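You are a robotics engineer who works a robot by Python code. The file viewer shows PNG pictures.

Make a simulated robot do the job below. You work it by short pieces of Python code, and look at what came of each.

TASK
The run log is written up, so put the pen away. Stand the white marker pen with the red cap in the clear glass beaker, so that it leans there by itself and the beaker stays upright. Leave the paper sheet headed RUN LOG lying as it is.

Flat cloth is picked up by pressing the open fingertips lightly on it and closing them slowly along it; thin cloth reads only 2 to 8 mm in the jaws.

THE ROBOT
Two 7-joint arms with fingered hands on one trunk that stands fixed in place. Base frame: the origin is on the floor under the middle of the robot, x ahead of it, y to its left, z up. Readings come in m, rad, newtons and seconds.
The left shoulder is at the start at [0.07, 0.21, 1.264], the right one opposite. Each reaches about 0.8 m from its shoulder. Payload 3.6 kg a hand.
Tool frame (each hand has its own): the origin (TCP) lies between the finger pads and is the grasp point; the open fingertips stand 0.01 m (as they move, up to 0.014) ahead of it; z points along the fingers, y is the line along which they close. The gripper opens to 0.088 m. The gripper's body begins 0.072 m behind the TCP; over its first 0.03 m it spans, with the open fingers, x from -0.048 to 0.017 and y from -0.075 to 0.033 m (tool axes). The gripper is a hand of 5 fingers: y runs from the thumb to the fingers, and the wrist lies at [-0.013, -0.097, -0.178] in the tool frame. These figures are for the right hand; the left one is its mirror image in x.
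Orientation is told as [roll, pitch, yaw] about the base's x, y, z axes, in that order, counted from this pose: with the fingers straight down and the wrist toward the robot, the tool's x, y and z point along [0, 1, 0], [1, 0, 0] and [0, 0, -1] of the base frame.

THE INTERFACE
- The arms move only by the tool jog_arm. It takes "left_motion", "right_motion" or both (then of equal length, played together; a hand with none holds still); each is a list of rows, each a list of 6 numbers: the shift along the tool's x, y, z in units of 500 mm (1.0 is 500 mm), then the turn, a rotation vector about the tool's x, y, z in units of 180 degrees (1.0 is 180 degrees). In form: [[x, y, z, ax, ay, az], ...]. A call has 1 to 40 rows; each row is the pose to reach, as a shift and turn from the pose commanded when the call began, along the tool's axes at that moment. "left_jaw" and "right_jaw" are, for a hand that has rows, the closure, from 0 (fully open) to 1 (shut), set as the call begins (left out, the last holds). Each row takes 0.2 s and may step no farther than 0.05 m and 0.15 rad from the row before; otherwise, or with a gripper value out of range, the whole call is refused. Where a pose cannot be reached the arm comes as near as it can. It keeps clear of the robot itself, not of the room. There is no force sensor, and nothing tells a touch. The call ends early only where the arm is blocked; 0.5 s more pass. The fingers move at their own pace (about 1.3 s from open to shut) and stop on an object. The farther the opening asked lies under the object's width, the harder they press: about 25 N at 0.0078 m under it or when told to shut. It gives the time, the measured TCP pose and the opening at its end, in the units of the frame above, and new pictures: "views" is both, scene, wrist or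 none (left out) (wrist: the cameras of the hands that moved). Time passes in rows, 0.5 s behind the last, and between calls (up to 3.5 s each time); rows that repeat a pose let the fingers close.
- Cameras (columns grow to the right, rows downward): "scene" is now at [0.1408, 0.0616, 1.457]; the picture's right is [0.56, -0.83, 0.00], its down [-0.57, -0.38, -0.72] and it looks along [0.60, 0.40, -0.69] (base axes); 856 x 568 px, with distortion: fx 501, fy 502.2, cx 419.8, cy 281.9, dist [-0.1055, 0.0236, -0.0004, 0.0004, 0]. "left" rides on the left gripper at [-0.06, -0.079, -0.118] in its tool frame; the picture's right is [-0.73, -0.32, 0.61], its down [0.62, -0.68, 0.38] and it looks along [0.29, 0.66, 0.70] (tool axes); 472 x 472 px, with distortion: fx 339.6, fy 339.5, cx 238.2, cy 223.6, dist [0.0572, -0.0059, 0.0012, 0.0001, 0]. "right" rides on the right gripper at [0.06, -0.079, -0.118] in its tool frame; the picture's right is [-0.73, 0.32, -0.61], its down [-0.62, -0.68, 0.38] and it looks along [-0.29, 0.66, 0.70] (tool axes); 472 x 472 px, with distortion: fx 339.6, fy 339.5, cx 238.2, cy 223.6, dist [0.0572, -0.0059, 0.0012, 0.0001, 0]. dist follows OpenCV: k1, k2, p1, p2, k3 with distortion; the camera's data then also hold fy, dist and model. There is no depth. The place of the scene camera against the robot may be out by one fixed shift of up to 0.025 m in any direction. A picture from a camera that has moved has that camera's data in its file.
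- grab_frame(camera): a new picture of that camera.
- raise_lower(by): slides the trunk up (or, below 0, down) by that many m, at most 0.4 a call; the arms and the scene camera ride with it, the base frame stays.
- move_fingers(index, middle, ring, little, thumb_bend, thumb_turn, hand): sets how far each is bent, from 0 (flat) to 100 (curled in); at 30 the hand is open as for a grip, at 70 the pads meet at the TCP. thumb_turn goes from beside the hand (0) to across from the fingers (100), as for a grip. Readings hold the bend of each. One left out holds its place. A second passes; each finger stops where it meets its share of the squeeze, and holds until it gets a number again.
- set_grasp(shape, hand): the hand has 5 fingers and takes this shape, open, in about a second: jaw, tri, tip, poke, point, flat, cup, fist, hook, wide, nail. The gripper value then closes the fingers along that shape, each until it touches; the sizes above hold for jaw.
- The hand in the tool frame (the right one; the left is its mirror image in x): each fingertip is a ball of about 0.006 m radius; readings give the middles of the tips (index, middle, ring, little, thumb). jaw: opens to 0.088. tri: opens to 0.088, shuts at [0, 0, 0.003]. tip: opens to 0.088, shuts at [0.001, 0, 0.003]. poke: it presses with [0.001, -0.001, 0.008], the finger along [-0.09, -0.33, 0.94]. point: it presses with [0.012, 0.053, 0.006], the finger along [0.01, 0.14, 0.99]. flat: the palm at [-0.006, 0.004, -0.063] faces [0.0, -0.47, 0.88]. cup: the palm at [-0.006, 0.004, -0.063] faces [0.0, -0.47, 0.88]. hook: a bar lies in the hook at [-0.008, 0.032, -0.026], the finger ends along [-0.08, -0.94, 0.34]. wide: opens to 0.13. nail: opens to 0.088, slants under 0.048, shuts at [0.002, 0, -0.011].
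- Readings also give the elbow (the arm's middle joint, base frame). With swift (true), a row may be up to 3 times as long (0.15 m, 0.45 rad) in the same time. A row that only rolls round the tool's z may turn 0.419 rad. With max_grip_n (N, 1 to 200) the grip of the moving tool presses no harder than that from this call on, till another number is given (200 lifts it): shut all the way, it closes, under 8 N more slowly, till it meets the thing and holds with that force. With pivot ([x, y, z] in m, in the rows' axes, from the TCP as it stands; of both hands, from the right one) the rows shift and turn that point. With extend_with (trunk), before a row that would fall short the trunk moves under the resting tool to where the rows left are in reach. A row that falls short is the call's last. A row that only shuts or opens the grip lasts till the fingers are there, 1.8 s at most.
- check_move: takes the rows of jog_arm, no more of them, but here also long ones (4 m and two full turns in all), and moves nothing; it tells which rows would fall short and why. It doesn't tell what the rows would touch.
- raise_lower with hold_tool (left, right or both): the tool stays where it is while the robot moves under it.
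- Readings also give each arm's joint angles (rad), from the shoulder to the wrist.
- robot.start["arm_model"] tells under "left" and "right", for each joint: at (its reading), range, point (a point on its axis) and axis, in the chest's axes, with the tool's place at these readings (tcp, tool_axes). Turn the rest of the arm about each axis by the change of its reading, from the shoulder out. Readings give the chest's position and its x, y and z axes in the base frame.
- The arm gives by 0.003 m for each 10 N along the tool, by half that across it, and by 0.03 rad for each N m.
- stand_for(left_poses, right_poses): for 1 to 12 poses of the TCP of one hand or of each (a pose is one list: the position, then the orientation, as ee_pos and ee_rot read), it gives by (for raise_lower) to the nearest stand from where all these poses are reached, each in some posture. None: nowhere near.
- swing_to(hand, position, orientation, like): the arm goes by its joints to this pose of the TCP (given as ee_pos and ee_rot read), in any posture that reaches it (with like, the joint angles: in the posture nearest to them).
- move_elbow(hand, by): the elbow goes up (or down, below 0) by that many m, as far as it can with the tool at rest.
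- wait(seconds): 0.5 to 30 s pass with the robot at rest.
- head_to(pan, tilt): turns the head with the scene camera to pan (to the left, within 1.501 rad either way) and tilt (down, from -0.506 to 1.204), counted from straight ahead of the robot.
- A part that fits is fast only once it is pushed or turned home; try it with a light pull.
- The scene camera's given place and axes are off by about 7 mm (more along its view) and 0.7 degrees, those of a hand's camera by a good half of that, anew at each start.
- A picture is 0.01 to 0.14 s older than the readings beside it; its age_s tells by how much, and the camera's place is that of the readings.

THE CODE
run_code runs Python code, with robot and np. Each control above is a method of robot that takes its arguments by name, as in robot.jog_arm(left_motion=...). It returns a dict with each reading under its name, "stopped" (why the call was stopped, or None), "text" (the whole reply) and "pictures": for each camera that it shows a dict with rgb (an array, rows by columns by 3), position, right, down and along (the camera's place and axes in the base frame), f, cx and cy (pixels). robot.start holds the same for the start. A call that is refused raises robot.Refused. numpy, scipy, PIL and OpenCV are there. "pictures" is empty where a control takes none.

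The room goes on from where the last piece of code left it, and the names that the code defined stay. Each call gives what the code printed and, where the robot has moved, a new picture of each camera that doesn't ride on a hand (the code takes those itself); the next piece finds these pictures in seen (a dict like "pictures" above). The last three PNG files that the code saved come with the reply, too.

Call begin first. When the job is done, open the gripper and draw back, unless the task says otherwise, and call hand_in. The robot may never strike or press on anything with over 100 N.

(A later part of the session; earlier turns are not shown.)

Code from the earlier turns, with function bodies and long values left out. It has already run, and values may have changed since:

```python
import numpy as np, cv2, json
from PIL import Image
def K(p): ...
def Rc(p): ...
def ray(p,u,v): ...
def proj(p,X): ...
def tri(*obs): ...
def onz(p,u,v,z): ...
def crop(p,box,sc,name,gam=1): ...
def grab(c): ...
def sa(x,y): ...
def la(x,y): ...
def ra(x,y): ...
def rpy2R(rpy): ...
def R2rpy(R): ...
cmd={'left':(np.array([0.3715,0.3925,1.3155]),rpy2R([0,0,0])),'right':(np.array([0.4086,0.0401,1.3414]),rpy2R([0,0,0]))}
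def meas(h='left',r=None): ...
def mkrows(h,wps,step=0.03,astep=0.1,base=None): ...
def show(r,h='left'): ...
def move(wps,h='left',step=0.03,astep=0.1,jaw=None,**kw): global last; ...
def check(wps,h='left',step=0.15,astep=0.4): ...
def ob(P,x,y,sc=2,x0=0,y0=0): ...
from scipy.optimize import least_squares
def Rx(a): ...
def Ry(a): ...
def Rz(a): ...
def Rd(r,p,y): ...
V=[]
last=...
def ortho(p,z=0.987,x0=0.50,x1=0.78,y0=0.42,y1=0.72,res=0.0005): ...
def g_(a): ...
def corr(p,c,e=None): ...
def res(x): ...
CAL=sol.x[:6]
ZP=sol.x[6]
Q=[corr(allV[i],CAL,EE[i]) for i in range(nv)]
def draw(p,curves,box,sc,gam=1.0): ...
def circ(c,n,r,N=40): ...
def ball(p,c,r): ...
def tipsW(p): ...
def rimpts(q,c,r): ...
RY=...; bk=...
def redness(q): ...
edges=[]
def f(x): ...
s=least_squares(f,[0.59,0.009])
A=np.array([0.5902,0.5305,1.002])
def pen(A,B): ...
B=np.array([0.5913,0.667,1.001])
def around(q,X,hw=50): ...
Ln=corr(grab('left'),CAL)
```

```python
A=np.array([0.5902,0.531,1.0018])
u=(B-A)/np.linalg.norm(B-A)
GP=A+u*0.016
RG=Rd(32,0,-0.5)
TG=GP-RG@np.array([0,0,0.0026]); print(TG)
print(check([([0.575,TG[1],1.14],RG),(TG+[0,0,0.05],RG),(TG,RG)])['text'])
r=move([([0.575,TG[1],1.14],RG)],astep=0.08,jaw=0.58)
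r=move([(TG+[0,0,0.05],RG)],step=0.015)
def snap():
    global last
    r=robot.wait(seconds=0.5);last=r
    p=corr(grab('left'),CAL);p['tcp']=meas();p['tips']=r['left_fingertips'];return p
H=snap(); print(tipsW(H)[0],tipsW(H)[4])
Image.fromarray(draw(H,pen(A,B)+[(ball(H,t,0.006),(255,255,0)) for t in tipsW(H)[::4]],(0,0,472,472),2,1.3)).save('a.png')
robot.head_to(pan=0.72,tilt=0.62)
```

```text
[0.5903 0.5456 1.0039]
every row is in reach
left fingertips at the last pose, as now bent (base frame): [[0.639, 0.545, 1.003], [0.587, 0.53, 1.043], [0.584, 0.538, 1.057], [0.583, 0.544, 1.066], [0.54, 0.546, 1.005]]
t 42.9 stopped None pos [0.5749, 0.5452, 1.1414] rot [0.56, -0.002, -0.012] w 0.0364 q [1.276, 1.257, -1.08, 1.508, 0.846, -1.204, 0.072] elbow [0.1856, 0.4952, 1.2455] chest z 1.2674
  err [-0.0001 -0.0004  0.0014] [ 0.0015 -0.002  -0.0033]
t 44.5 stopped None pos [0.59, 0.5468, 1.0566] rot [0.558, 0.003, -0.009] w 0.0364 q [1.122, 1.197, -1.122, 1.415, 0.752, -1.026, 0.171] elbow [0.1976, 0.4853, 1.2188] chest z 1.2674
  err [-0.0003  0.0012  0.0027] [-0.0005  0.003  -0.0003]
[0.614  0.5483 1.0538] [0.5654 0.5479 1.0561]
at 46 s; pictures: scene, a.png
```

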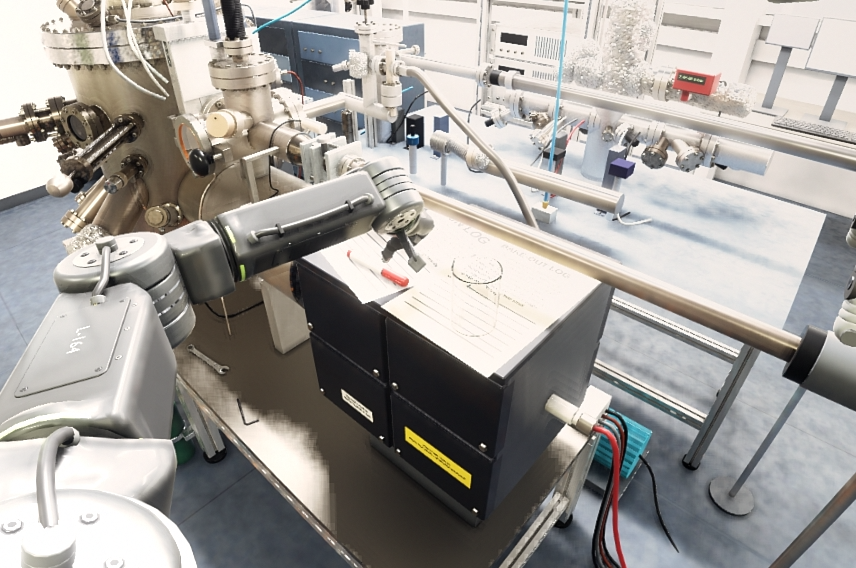

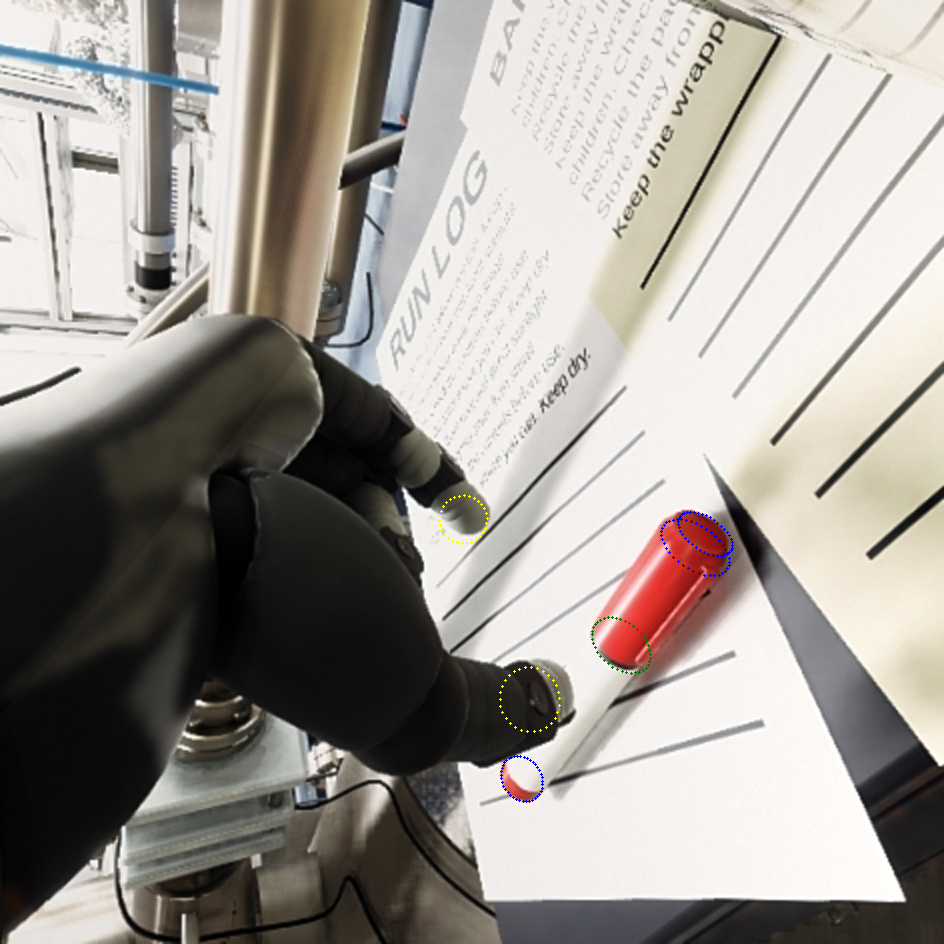

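```python
r=move([(TG+[0,-0.001,0.012],RG)],step=0.01)
H=snap(); print(tipsW(H)[0],tipsW(H)[4],meas()[0])
Image.fromarray(draw(H,pen(A,B)+[(ball(H,t,0.006),(255,255,0)) for t in tipsW(H)[::4]],(160,200,400,440),4,1.0)).save('a.png')
Sx=grab('scene');crop(Sx,(320,170,540,370),4,'b.png',1.5)
```

```text
t 47.4 stopped None pos [0.5912, 0.5446, 1.0174] rot [0.558, 0.003, -0.011] w 0.0364 q [1.077, 1.176, -1.175, 1.382, 0.707, -0.942, 0.241] elbow [0.1972, 0.4818, 1.2093] chest z 1.2679
  err [ 0.0009 -0.      0.0015] [-0.0005  0.003  -0.0023]
[0.6152 0.5463 1.0144] [0.5666 0.5459 1.0167] [0.5912 0.5446 1.0174]
at 48 s; pictures: scene, a.png, b.png
```

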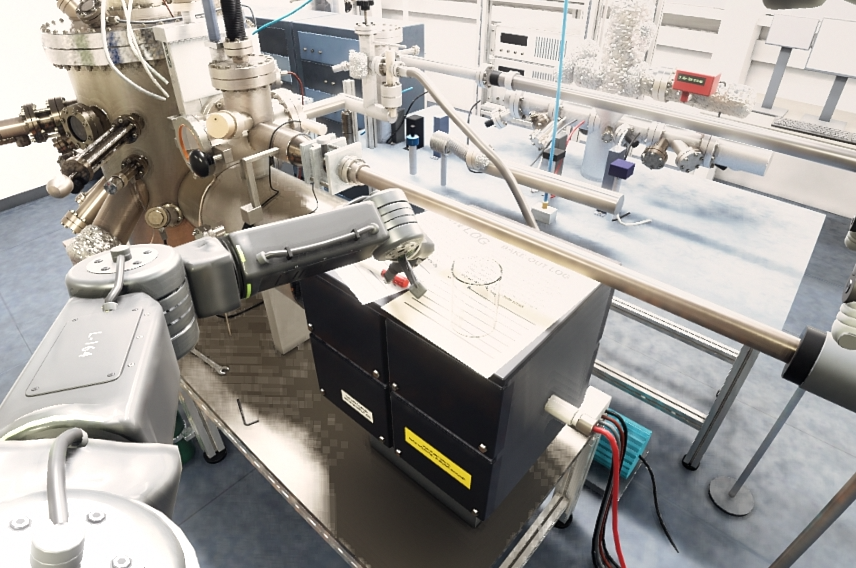

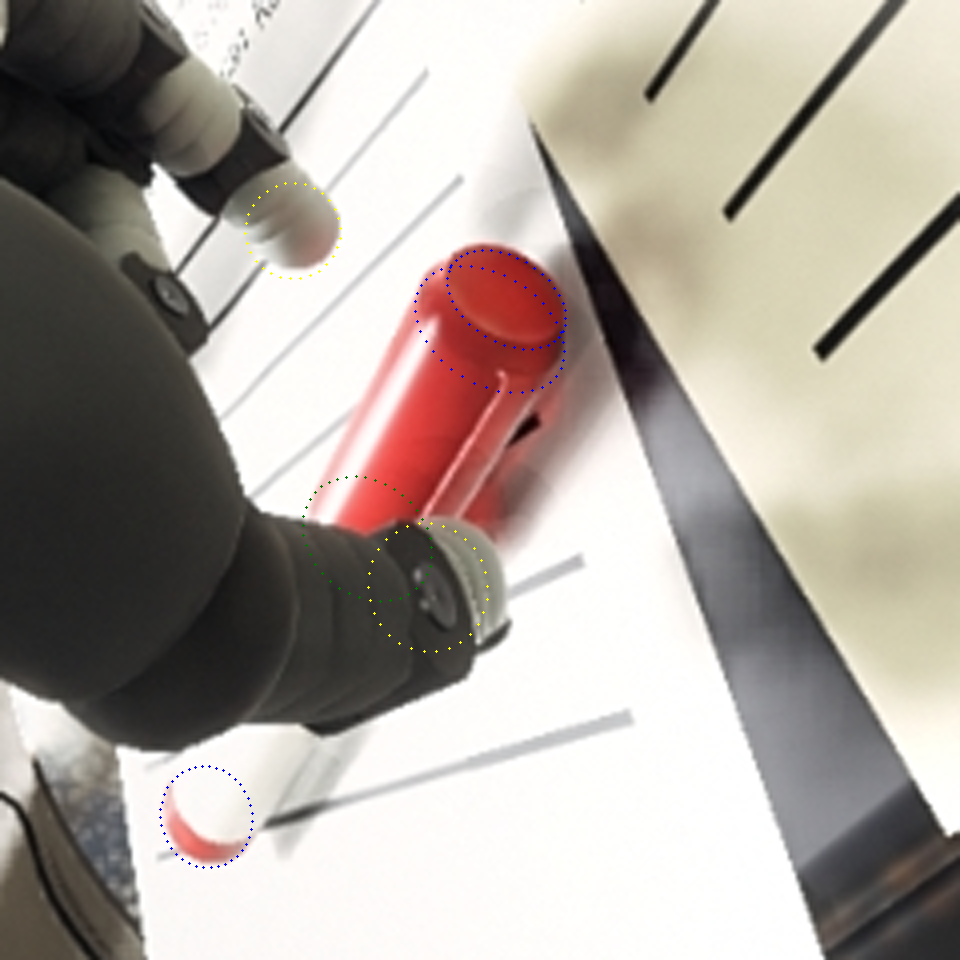

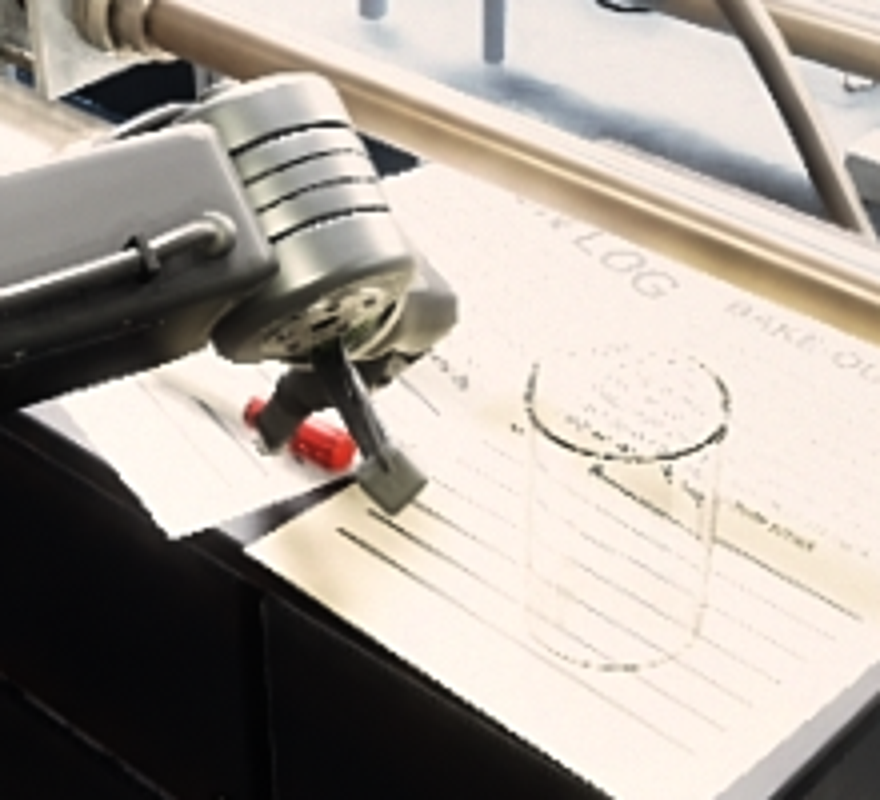

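```python
r=move([(cmd['left'][0]+[-0.001,0.0005,-0.0133],RG)],step=0.005)
H=snap(); print(tipsW(H)[0],tipsW(H)[4],meas()[0])
Image.fromarray(draw(H,pen(A,B)+[(ball(H,t,0.006),(255,255,0)) for t in tipsW(H)[::4]],(160,200,400,440),4,1.0)).save('a.png')
```

```text
t 48.9 stopped None pos [0.5888, 0.5454, 1.0032] rot [0.558, 0.003, -0.011] w 0.0364 q [1.047, 1.175, -1.18, 1.377, 0.686, -0.916, 0.267] elbow [0.1994, 0.4858, 1.2052] chest z 1.2679
  err [-0.0005  0.0003  0.0006] [-0.0005  0.003  -0.0023]
[0.6127 0.5471 1.0001] [0.5641 0.5467 1.0024] [0.5887 0.5454 1.0031]
at 49 s; pictures: scene, a.png
```

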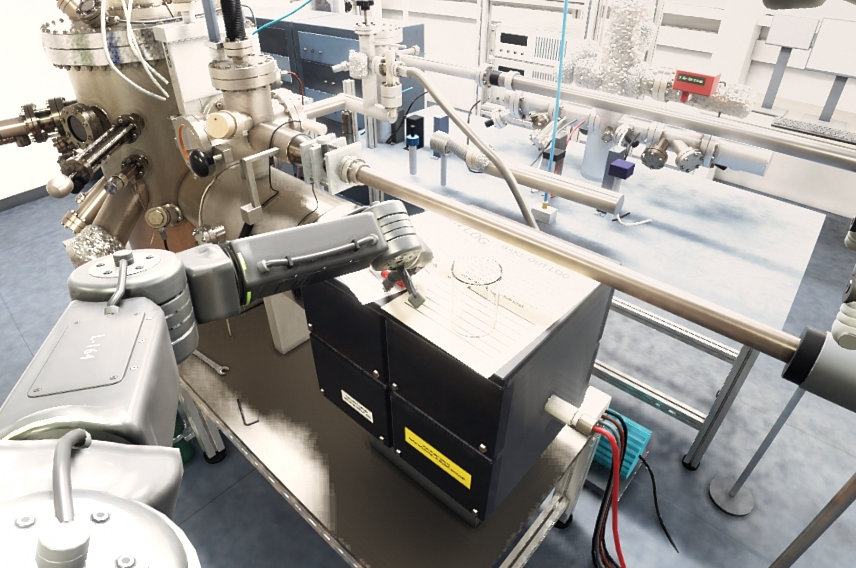

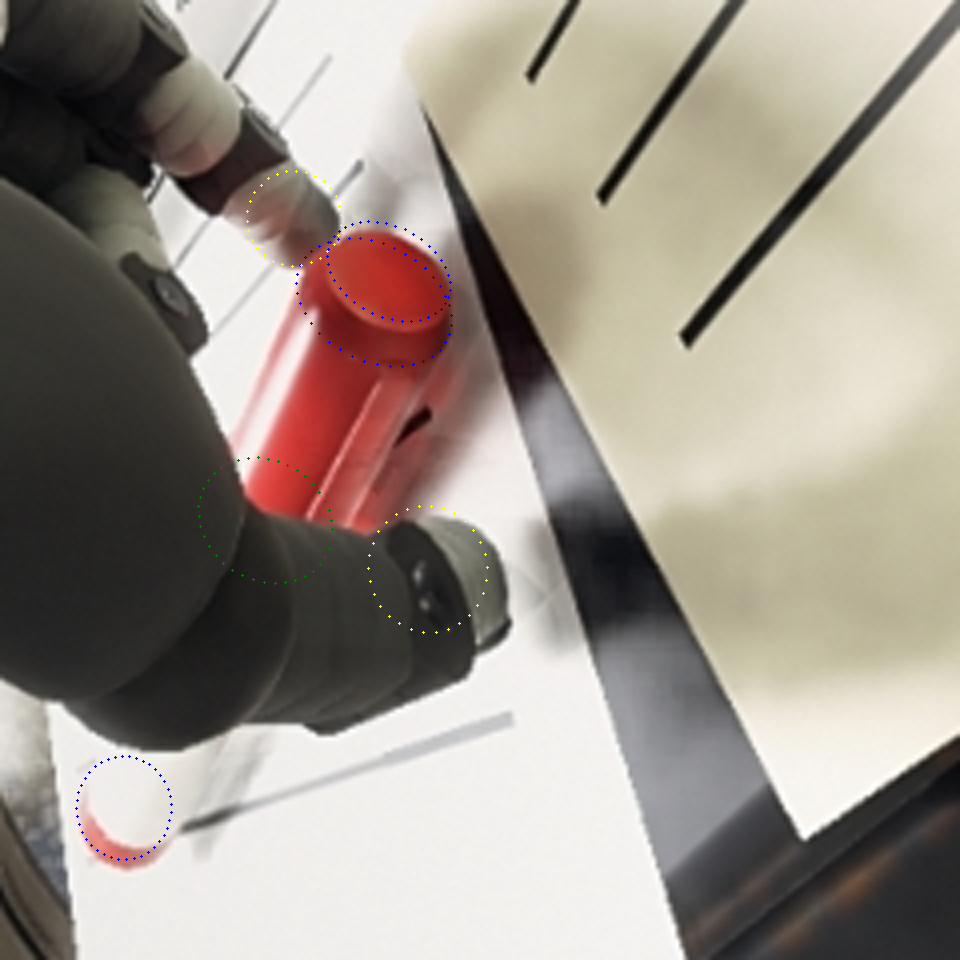

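```python
r=move([(cmd['left'][0]+[0.0007,0,0.0006],RG)],step=0.005)
r=robot.jog_arm(left_motion=[[0]*6]*6,left_jaw=1.0,max_grip_n=6);last=r;print(r['text'])
H=snap(); print(tipsW(H)[0],tipsW(H)[4],meas()[0],last['left_gripper_width'])
Image.fromarray(draw(H,pen(A,B)+[(ball(H,t,0.006),(255,255,0)) for t in tipsW(H)[::4]],(160,200,400,440),4,1.0)).save('a.png')
```

```text
t 49.9 stopped None pos [0.5898, 0.5459, 1.0036] rot [0.558, 0.003, -0.011] w 0.0364 q [1.049, 1.171, -1.18, 1.374, 0.688, -0.916, 0.264] elbow [0.1982, 0.4813, 1.2052] chest z 1.2679
  err [-0.0002  0.0008  0.0004] [-0.0005  0.003  -0.0023]
t: 52.2
left_ee_pos: [0.5899, 0.5457, 1.0038]
left_ee_rot: [0.558, 0.003, -0.011]
left_gripper_width: 0.0147
left_shape: tip
left_bend: [63.0, 100.0, 100.0, 100.0, 62.0, 100.0]
left_fingertips: [[-0.0016, 0.012, 0.0039], [0.007, -0.0032, -0.0493], [0.0205, -0.0048, -0.0535], [0.0317, -0.0053, -0.0594], [-0.0001, -0.0158, 0.0032]]
left_joint angles: [1.051, 1.171, -1.18, 1.374, 0.688, -0.918, 0.264]
left_elbow: [0.1982, 0.4813, 1.2052]
right_ee_pos: [0.4084, 0.0403, 1.3413]
right_ee_rot: [-0.003, 0.002, -0.001]
right_gripper_width: 0.0875
right_shape: jaw
right_bend: [30.0, 30.0, 30.0, 30.0, 30.0, 97.0]
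right_fingertips: [[0.005, 0.0493, 0.0016], [-0.0091, 0.0501, 0.0034], [-0.0224, 0.0502, 0.0005], [-0.0362, 0.0474, -0.0155], [-0.0006, -0.0498, 0.0012]]
right_joint angles: [2.555, 0.251, -1.759, 1.792, -1.271, 1.405, -1.656]
right_elbow: [0.2441, -0.2602, 1.519]
left joints allow a turn about the tool's z of: [1.222, -0.873]
trunk travel left (down, up): [-0.804, 0.136]
chest position: [0.0022, 0.0012, 1.2679]
chest axes: [[1.0, 0.0, -0.0024], [0.0, 1.0, -0.0016], [0.0024, 0.0016, 1.0]]
head pan, tilt: [0.719, 0.62]
[0.6026 0.5467 0.9996] [0.5742 0.5455 1.0016] [0.5899 0.5457 1.0038] 0.015
at 53 s; pictures: scene, a.png
```

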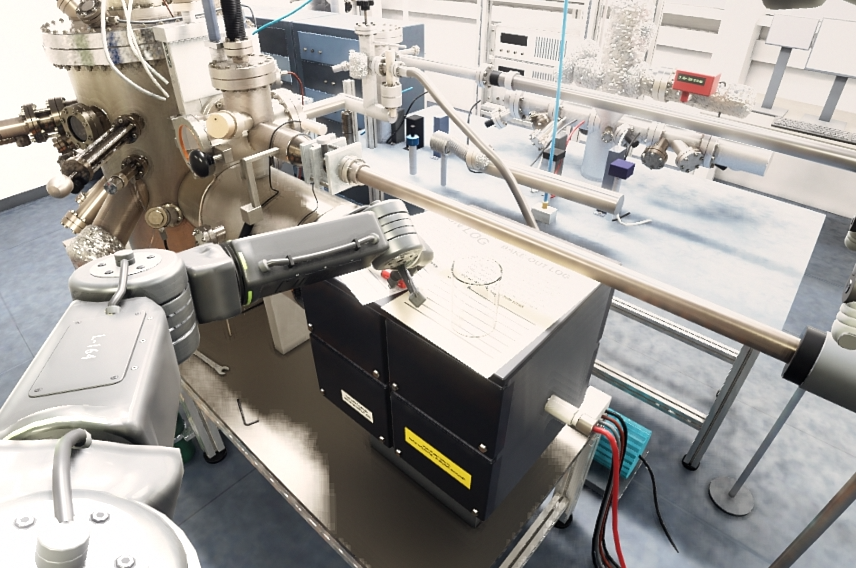

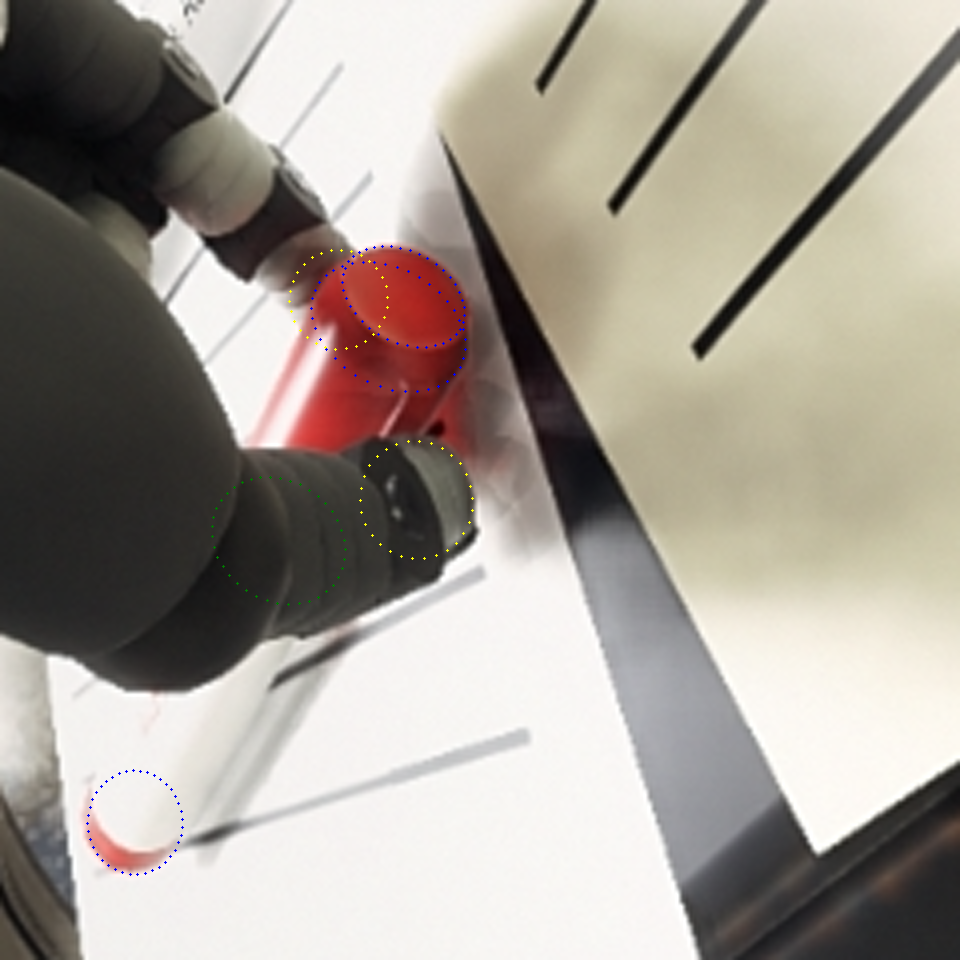

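```python
P_,R_=meas(); At=R_.T@(A-P_); Bt=R_.T@(B-P_); print(At,Bt)
r=move([(cmd['left'][0]+[0,0,0.02],RG)],step=0.005)
H=snap(); P_,R_=meas(); print(last['left_gripper_width'],last['left_fingertips'])
Image.fromarray(draw(H,pen(P_+R_@At,P_+R_@Bt),(140,200,400,460),4,1.0)).save('a.png')
```

```text
[-0.0135  0.0005 -0.0061] [0.1014 0.0001 0.0666]
t 54.1 stopped None pos [0.589, 0.5441, 1.0257] rot [0.558, 0.001, -0.011] w 0.0153 q [1.079, 1.187, -1.161, 1.4, 0.714, -0.96, 0.232] elbow [0.2003, 0.4844, 1.2124] chest z 1.2679
  err [-0.001  -0.001   0.0025] [-0.0005  0.001  -0.0023]
0.0153 [[-0.0012, 0.0127, 0.0041], [0.0068, -0.0014, -0.051], [0.0211, -0.0038, -0.0542], [0.031, -0.0046, -0.0589], [-0.0015, -0.0157, 0.0017]]
at 55 s; pictures: scene, a.png
```

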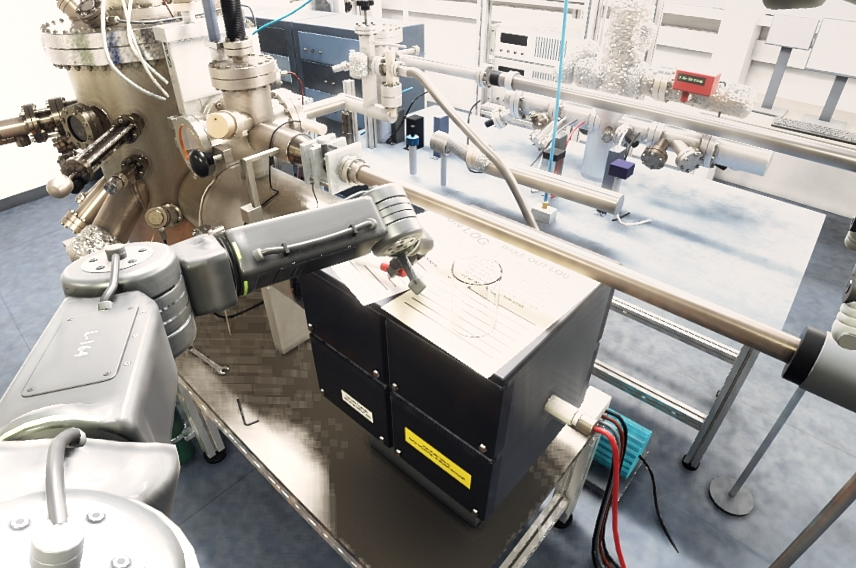

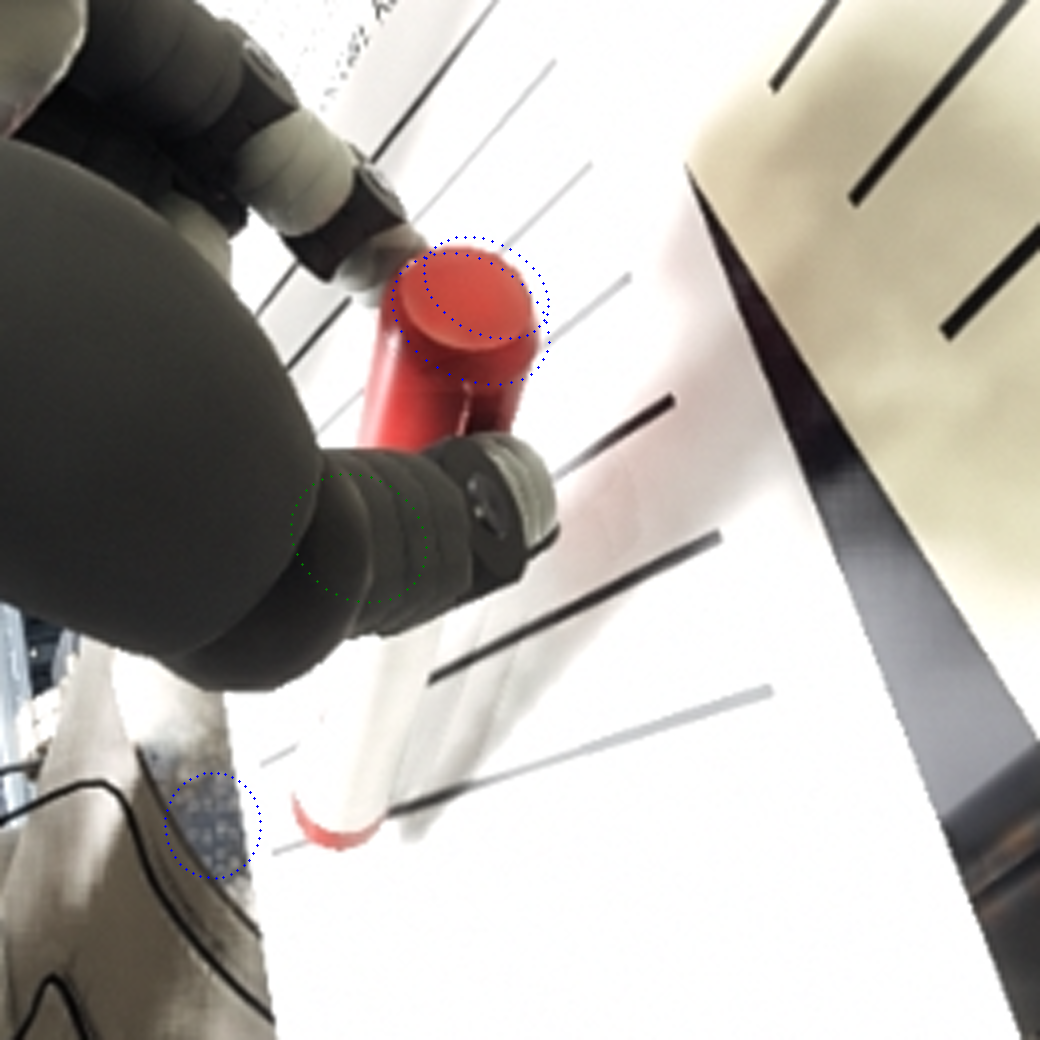

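```python
C=np.array([0.5905,0.663,0.9935]); GT=np.array([-0.0008,-0.001,0.003])
def arc(th,roll):
    t=np.radians(th);G=C+0.1205*np.array([0,-np.cos(t),np.sin(t)])+0.0075*np.array([0,np.sin(t),np.cos(t)])
    R=Rd(roll,0,-0.5);return (G-R@GT-[0.001,0,0.001],R)
ths=np.linspace(10.5,80,29);rolls=np.interp(ths,[10.5,50,80],[32,12,15])
W=[arc(t,r_) for t,r_ in zip(ths,rolls)]
print(W[0][0],cmd['left'][0]);print(check(W[2::2])['text'])
r=move(W[1:15],step=0.01)
H=snap(); P_,R_=meas(); print(last['left_gripper_width'],last['left_fingertips'])
t=np.radians(ths[14]);un=np.array([0,np.cos(t),-np.sin(t)]);G=P_+R_@GT
Image.fromarray(draw(H,pen(G-un*0.0155,G+un*0.1205),(140,200,400,460),4,1.0)).save('a.png')
```

```text
[0.5905 0.545  1.0248] [0.59   0.5451 1.0232]
every row is in reach
left fingertips at the last pose, as now bent (base frame): [[0.603, 0.649, 1.113], [0.588, 0.643, 1.167], [0.586, 0.655, 1.176], [0.586, 0.663, 1.182], [0.574, 0.648, 1.115]]
t 58.2 stopped None pos [0.5908, 0.5829, 1.0876] rot [0.253, -0.003, -0.012] w 0.0153 q [1.206, 1.183, -1.016, 1.11, 1.215, -1.021, -0.192] elbow [0.2057, 0.4883, 1.2339] chest z 1.2679
  err [ 0.0003 -0.0006  0.0011] [ 0.0016 -0.003  -0.0033]
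0.0153 [[-0.0012, 0.0127, 0.0041], [0.0068, -0.0014, -0.051], [0.0211, -0.0038, -0.0542], [0.031, -0.0046, -0.0589], [-0.0015, -0.0157, 0.0017]]
at 59 s; pictures: scene, a.png
```

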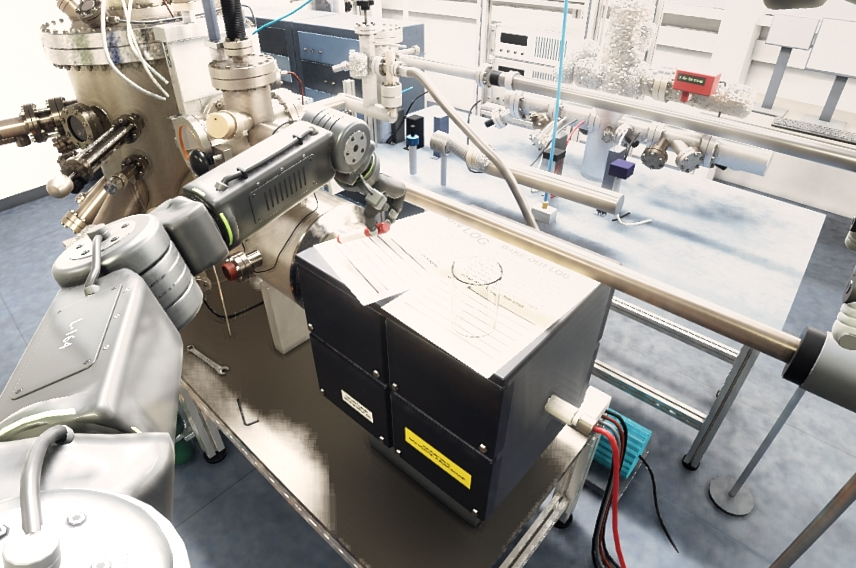

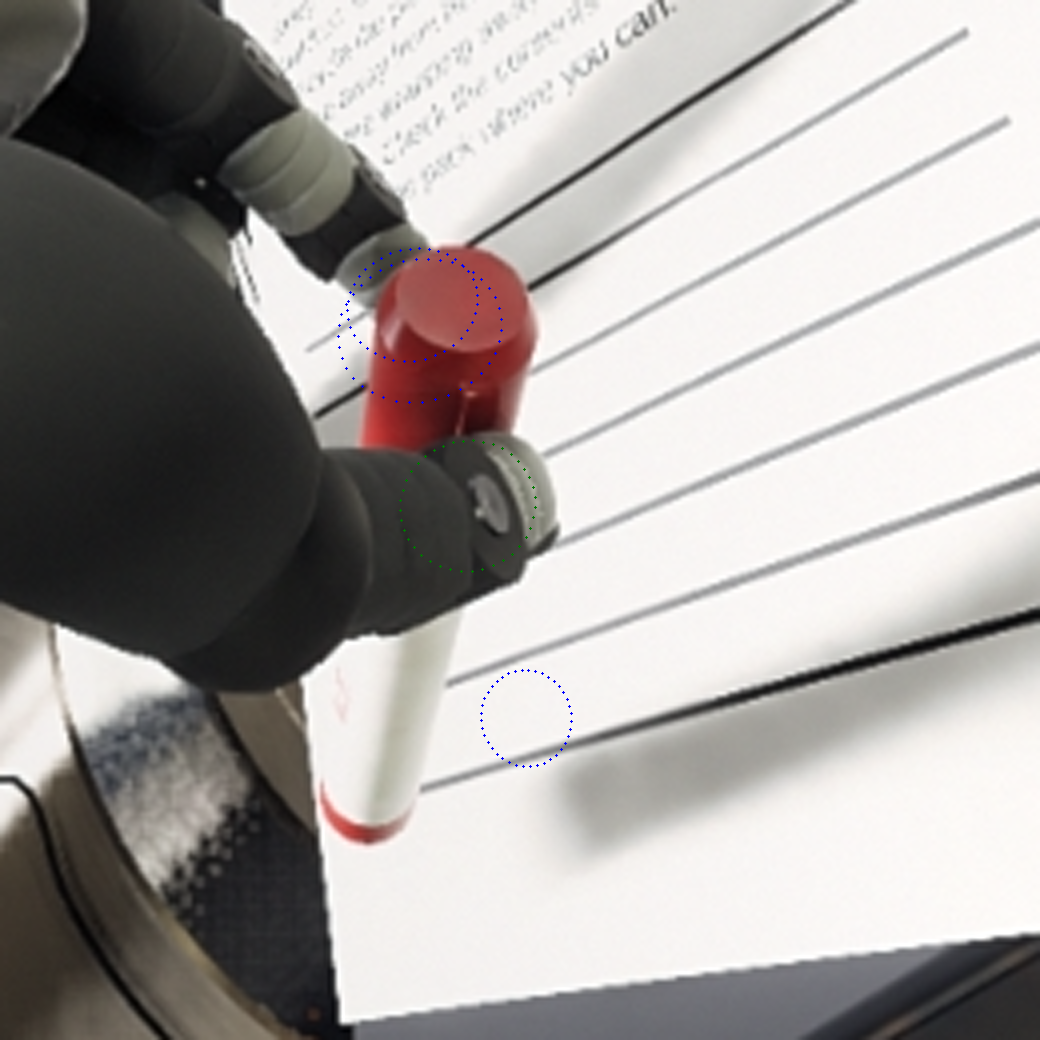

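```python
W=[([0.589,0.56,1.15],Rd(5,0,0)),([0.587,0.50,1.22],Rd(-15,0,0)),([0.587,0.47,1.235],Rd(-30,0,0))]
print(check(W)['text'])
r=move(W,step=0.012,astep=0.05)
r=robot.wait(seconds=1.0)
H=snap(); P_,R_=meas(); print(last['left_gripper_width'],last['left_fingertips'])
Sx=grab('scene')
crop(H,(0,0,472,472),2,'a.png',1.3)
crop(Sx,(340,100,600,360),4,'b.png',1.5)
```

```text
every row is in reach
left fingertips at the last pose, as now bent (base frame): [[0.599, 0.466, 1.234], [0.584, 0.5, 1.276], [0.582, 0.515, 1.274], [0.582, 0.526, 1.272], [0.57, 0.467, 1.235]]
t 63.2 stopped None pos [0.5876, 0.4693, 1.2373] rot [-0.524, -0.001, -0.003] w 0.0 q [1.695, 1.119, -1.276, 0.913, 1.932, -1.347, -0.023] elbow [0.2267, 0.4727, 1.2904] chest z 1.2653
  err [ 0.0006 -0.0007  0.0023] [-0.0004 -0.001  -0.003 ]
0.0 [[-0.0025, 0.0008, 0.0025], [0.0067, -0.0022, -0.0492], [0.0211, -0.0038, -0.0542], [0.031, -0.0046, -0.0589], [0.0013, -0.0054, 0.0019]]
at 65 s; pictures: scene, a.png, b.png
```

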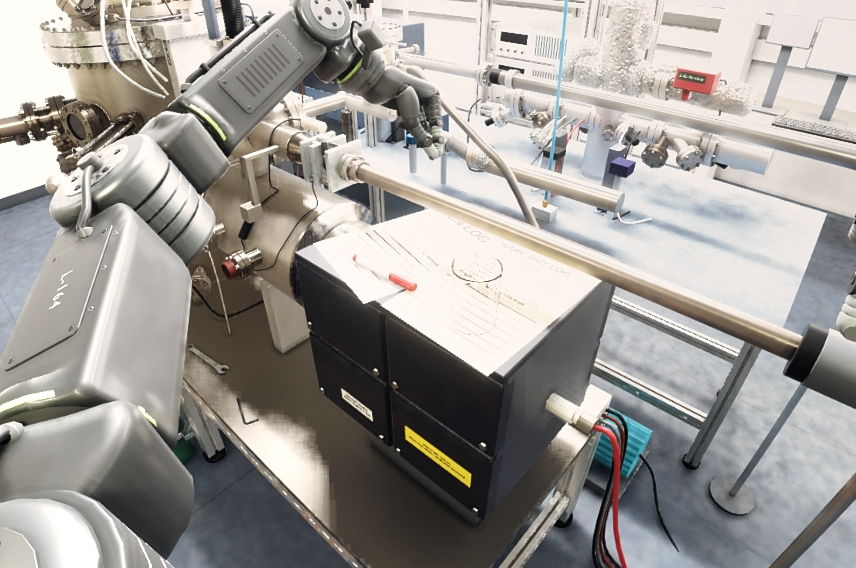

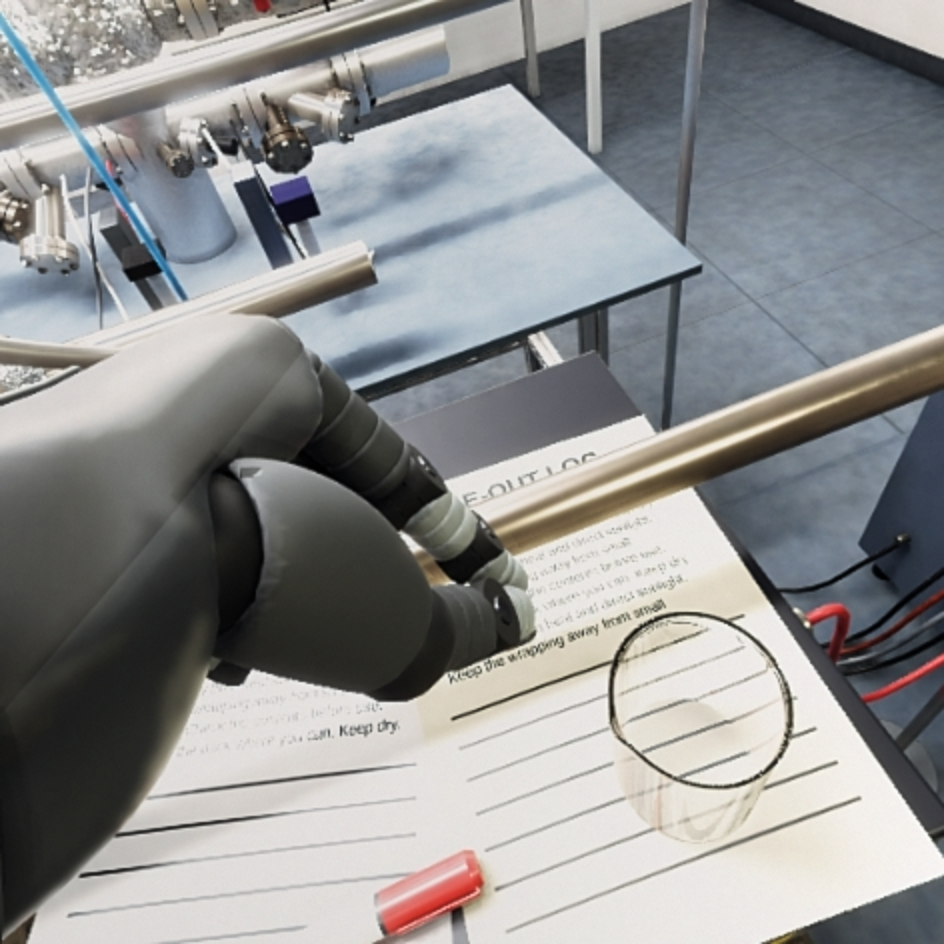

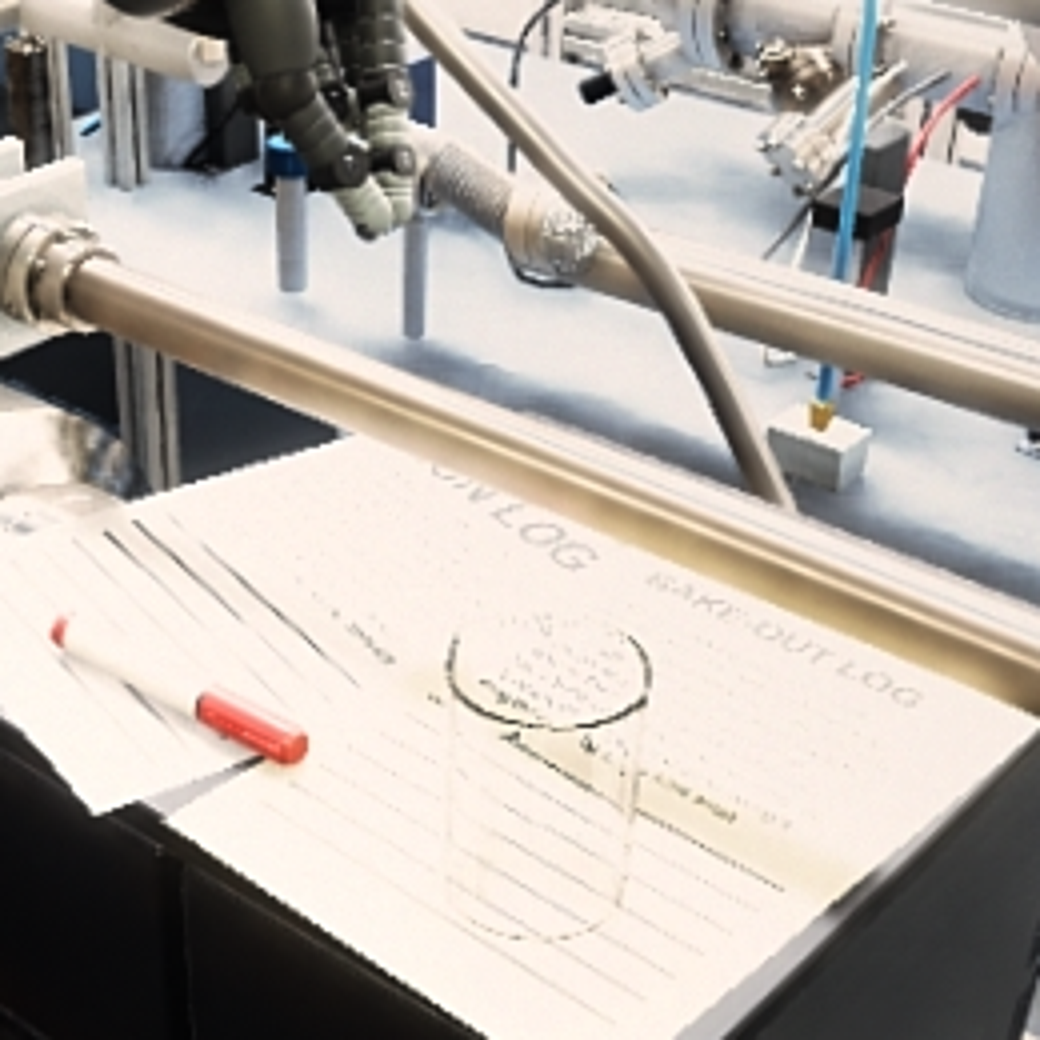

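```python
last=robot.set_grasp(shape='tri',hand='left')
V2=[]
for w in [([0.55,0.50,1.16],Rd(0,5,-10)),([0.53,0.56,1.12],Rd(0,-10,0)),([0.56,0.53,1.11],Rd(20,0,0))]:
    r=move([w],astep=0.08)
    V2.append(snap())
O2=[ortho(v,z=ZP)[0] for v in V2];O1=[ortho(Q[i],z=ZP)[0] for i in [5,0,1]]
Image.fromarray(g_(np.vstack([np.hstack(O1),np.hstack(O2)]))).save('a.png')
Image.fromarray(np.hstack([draw(V2[0],[(circ(bk[:3],[0,0,1],bk[3]),(255,0,0))],(236,70,472,400),3,1.5),draw(V2[2],[],(220,130,456,460),3,1.5)])).save('b.png')
```

```text
t 67.9 stopped None pos [0.5511, 0.4995, 1.1611] rot [-0.004, 0.091, -0.176] w 0.0872 q [1.63, 1.265, -1.363, 1.269, 1.607, -1.279, -0.18] elbow [0.1903, 0.4948, 1.2788] chest z 1.2653
  err [ 0.0011 -0.0005  0.0011] [-0.0033  0.0044 -0.0011]
t 69.7 stopped None pos [0.5316, 0.5599, 1.1226] rot [-0.004, -0.171, 0.003] w 0.0872 q [1.449, 1.517, -1.384, 1.426, 1.646, -0.82, -0.124] elbow [0.1162, 0.5154, 1.2655] chest z 1.264
  err [ 0.0016 -0.0001  0.0026] [-0.0039  0.0035  0.0023]
t 71.7 stopped None pos [0.56, 0.5298, 1.1108] rot [0.35, -0.002, 0.004] w 0.0872 q [1.487, 1.337, -1.403, 1.52, 1.098, -1.073, 0.164] elbow [0.1689, 0.5015, 1.2618] chest z 1.2653
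  err [ 0.     -0.0002  0.0008] [ 0.0009 -0.002   0.004 ]
at 72 s; pictures: scene, a.png, b.png
```

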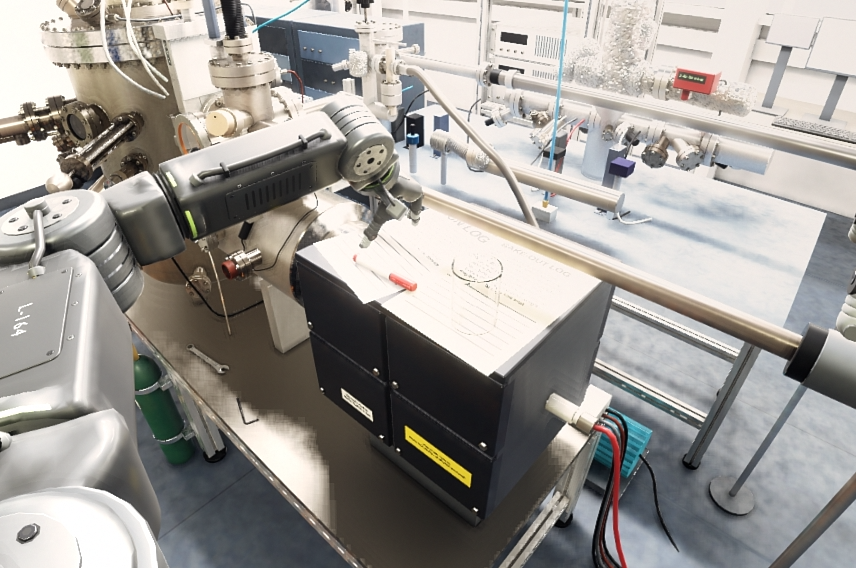

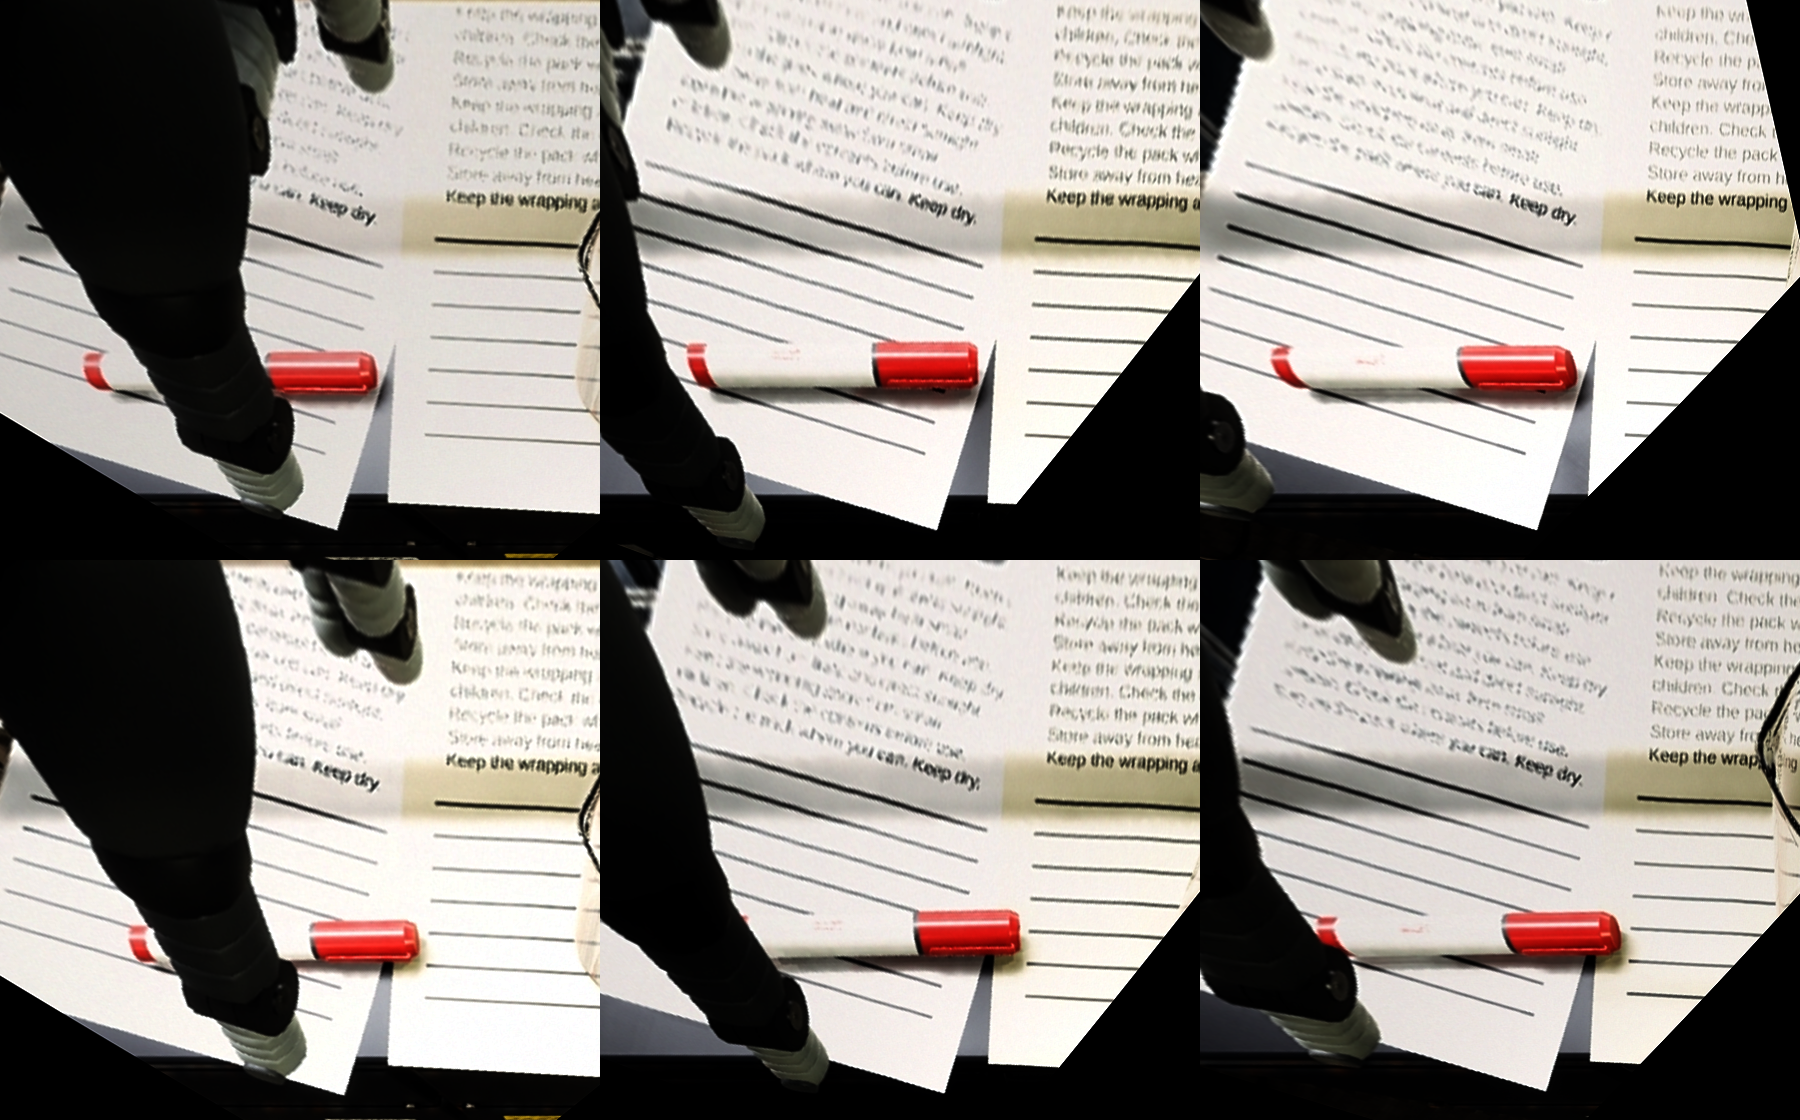

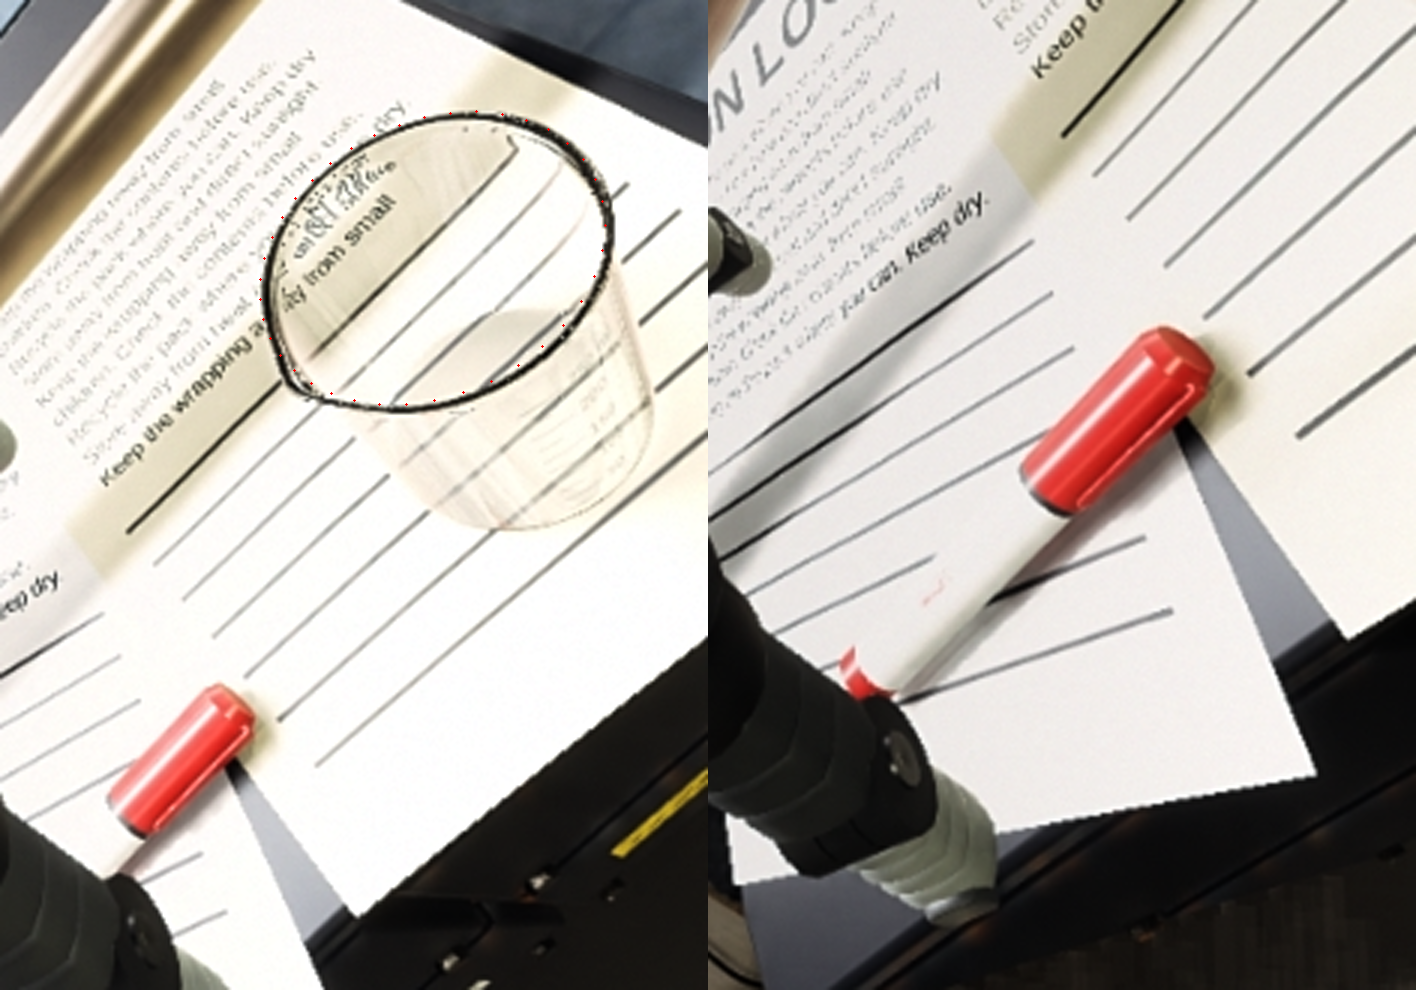

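```python
A2=np.array([0.5868,0.5095,1.0018]);B2=np.array([0.5858,0.6455,1.001])
Image.fromarray(np.hstack([draw(q,pen(A2,B2),around(q,(A2+B2)/2,85),3,1.5) for q in V2])).save('b.png')
W=[([0.47,0.45,1.22],Rd(-35,-15,35))]
print(check(W)['text'])
r=move(W,astep=0.08,jaw=1.0)
r=robot.wait(seconds=1.0);last=r;print(r['left_bend'],r['left_fingertips'])
Sx=grab('scene');Sx['position']=Sx['position']+np.array([-0.024,0.010,-0.004]);Sx['tcp']=meas();Sx['tips']=r['left_fingertips']
P_,R_=meas()
Image.fromarray(draw(Sx,[(ball(Sx,t,0.006),(255,0,0)) for t in tipsW(Sx)],around(Sx,P_+R_@[0,0,-0.05],90),5,0.7)).save('a.png')
```

```text
every row is in reach
left fingertips at the last pose, as now bent (base frame): [[0.51, 0.468, 1.234], [0.508, 0.482, 1.228], [0.434, 0.478, 1.245], [0.427, 0.486, 1.244], [0.43, 0.421, 1.208]]
t 75.6 stopped None pos [0.4698, 0.448, 1.223] rot [-0.617, -0.262, 0.614] w 0.0276 q [1.585, 1.841, -1.346, 2.101, 1.258, -0.77, 1.166] elbow [0.0163, 0.514, 1.2697] chest z 1.2628
  err [-0.0002 -0.002   0.003 ] [-0.0047 -0.0036  0.0015]
[37.0, 71.0, 95.0, 96.0, 75.0, 100.0] [[-0.0069, 0.0409, 0.0047], [0.0066, 0.004, 0.0036], [0.021, -0.0063, -0.0474], [0.0314, -0.0072, -0.0524], [-0.001, -0.0033, 0.0021]]
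at 77 s; pictures: scene, b.png, a.png
```

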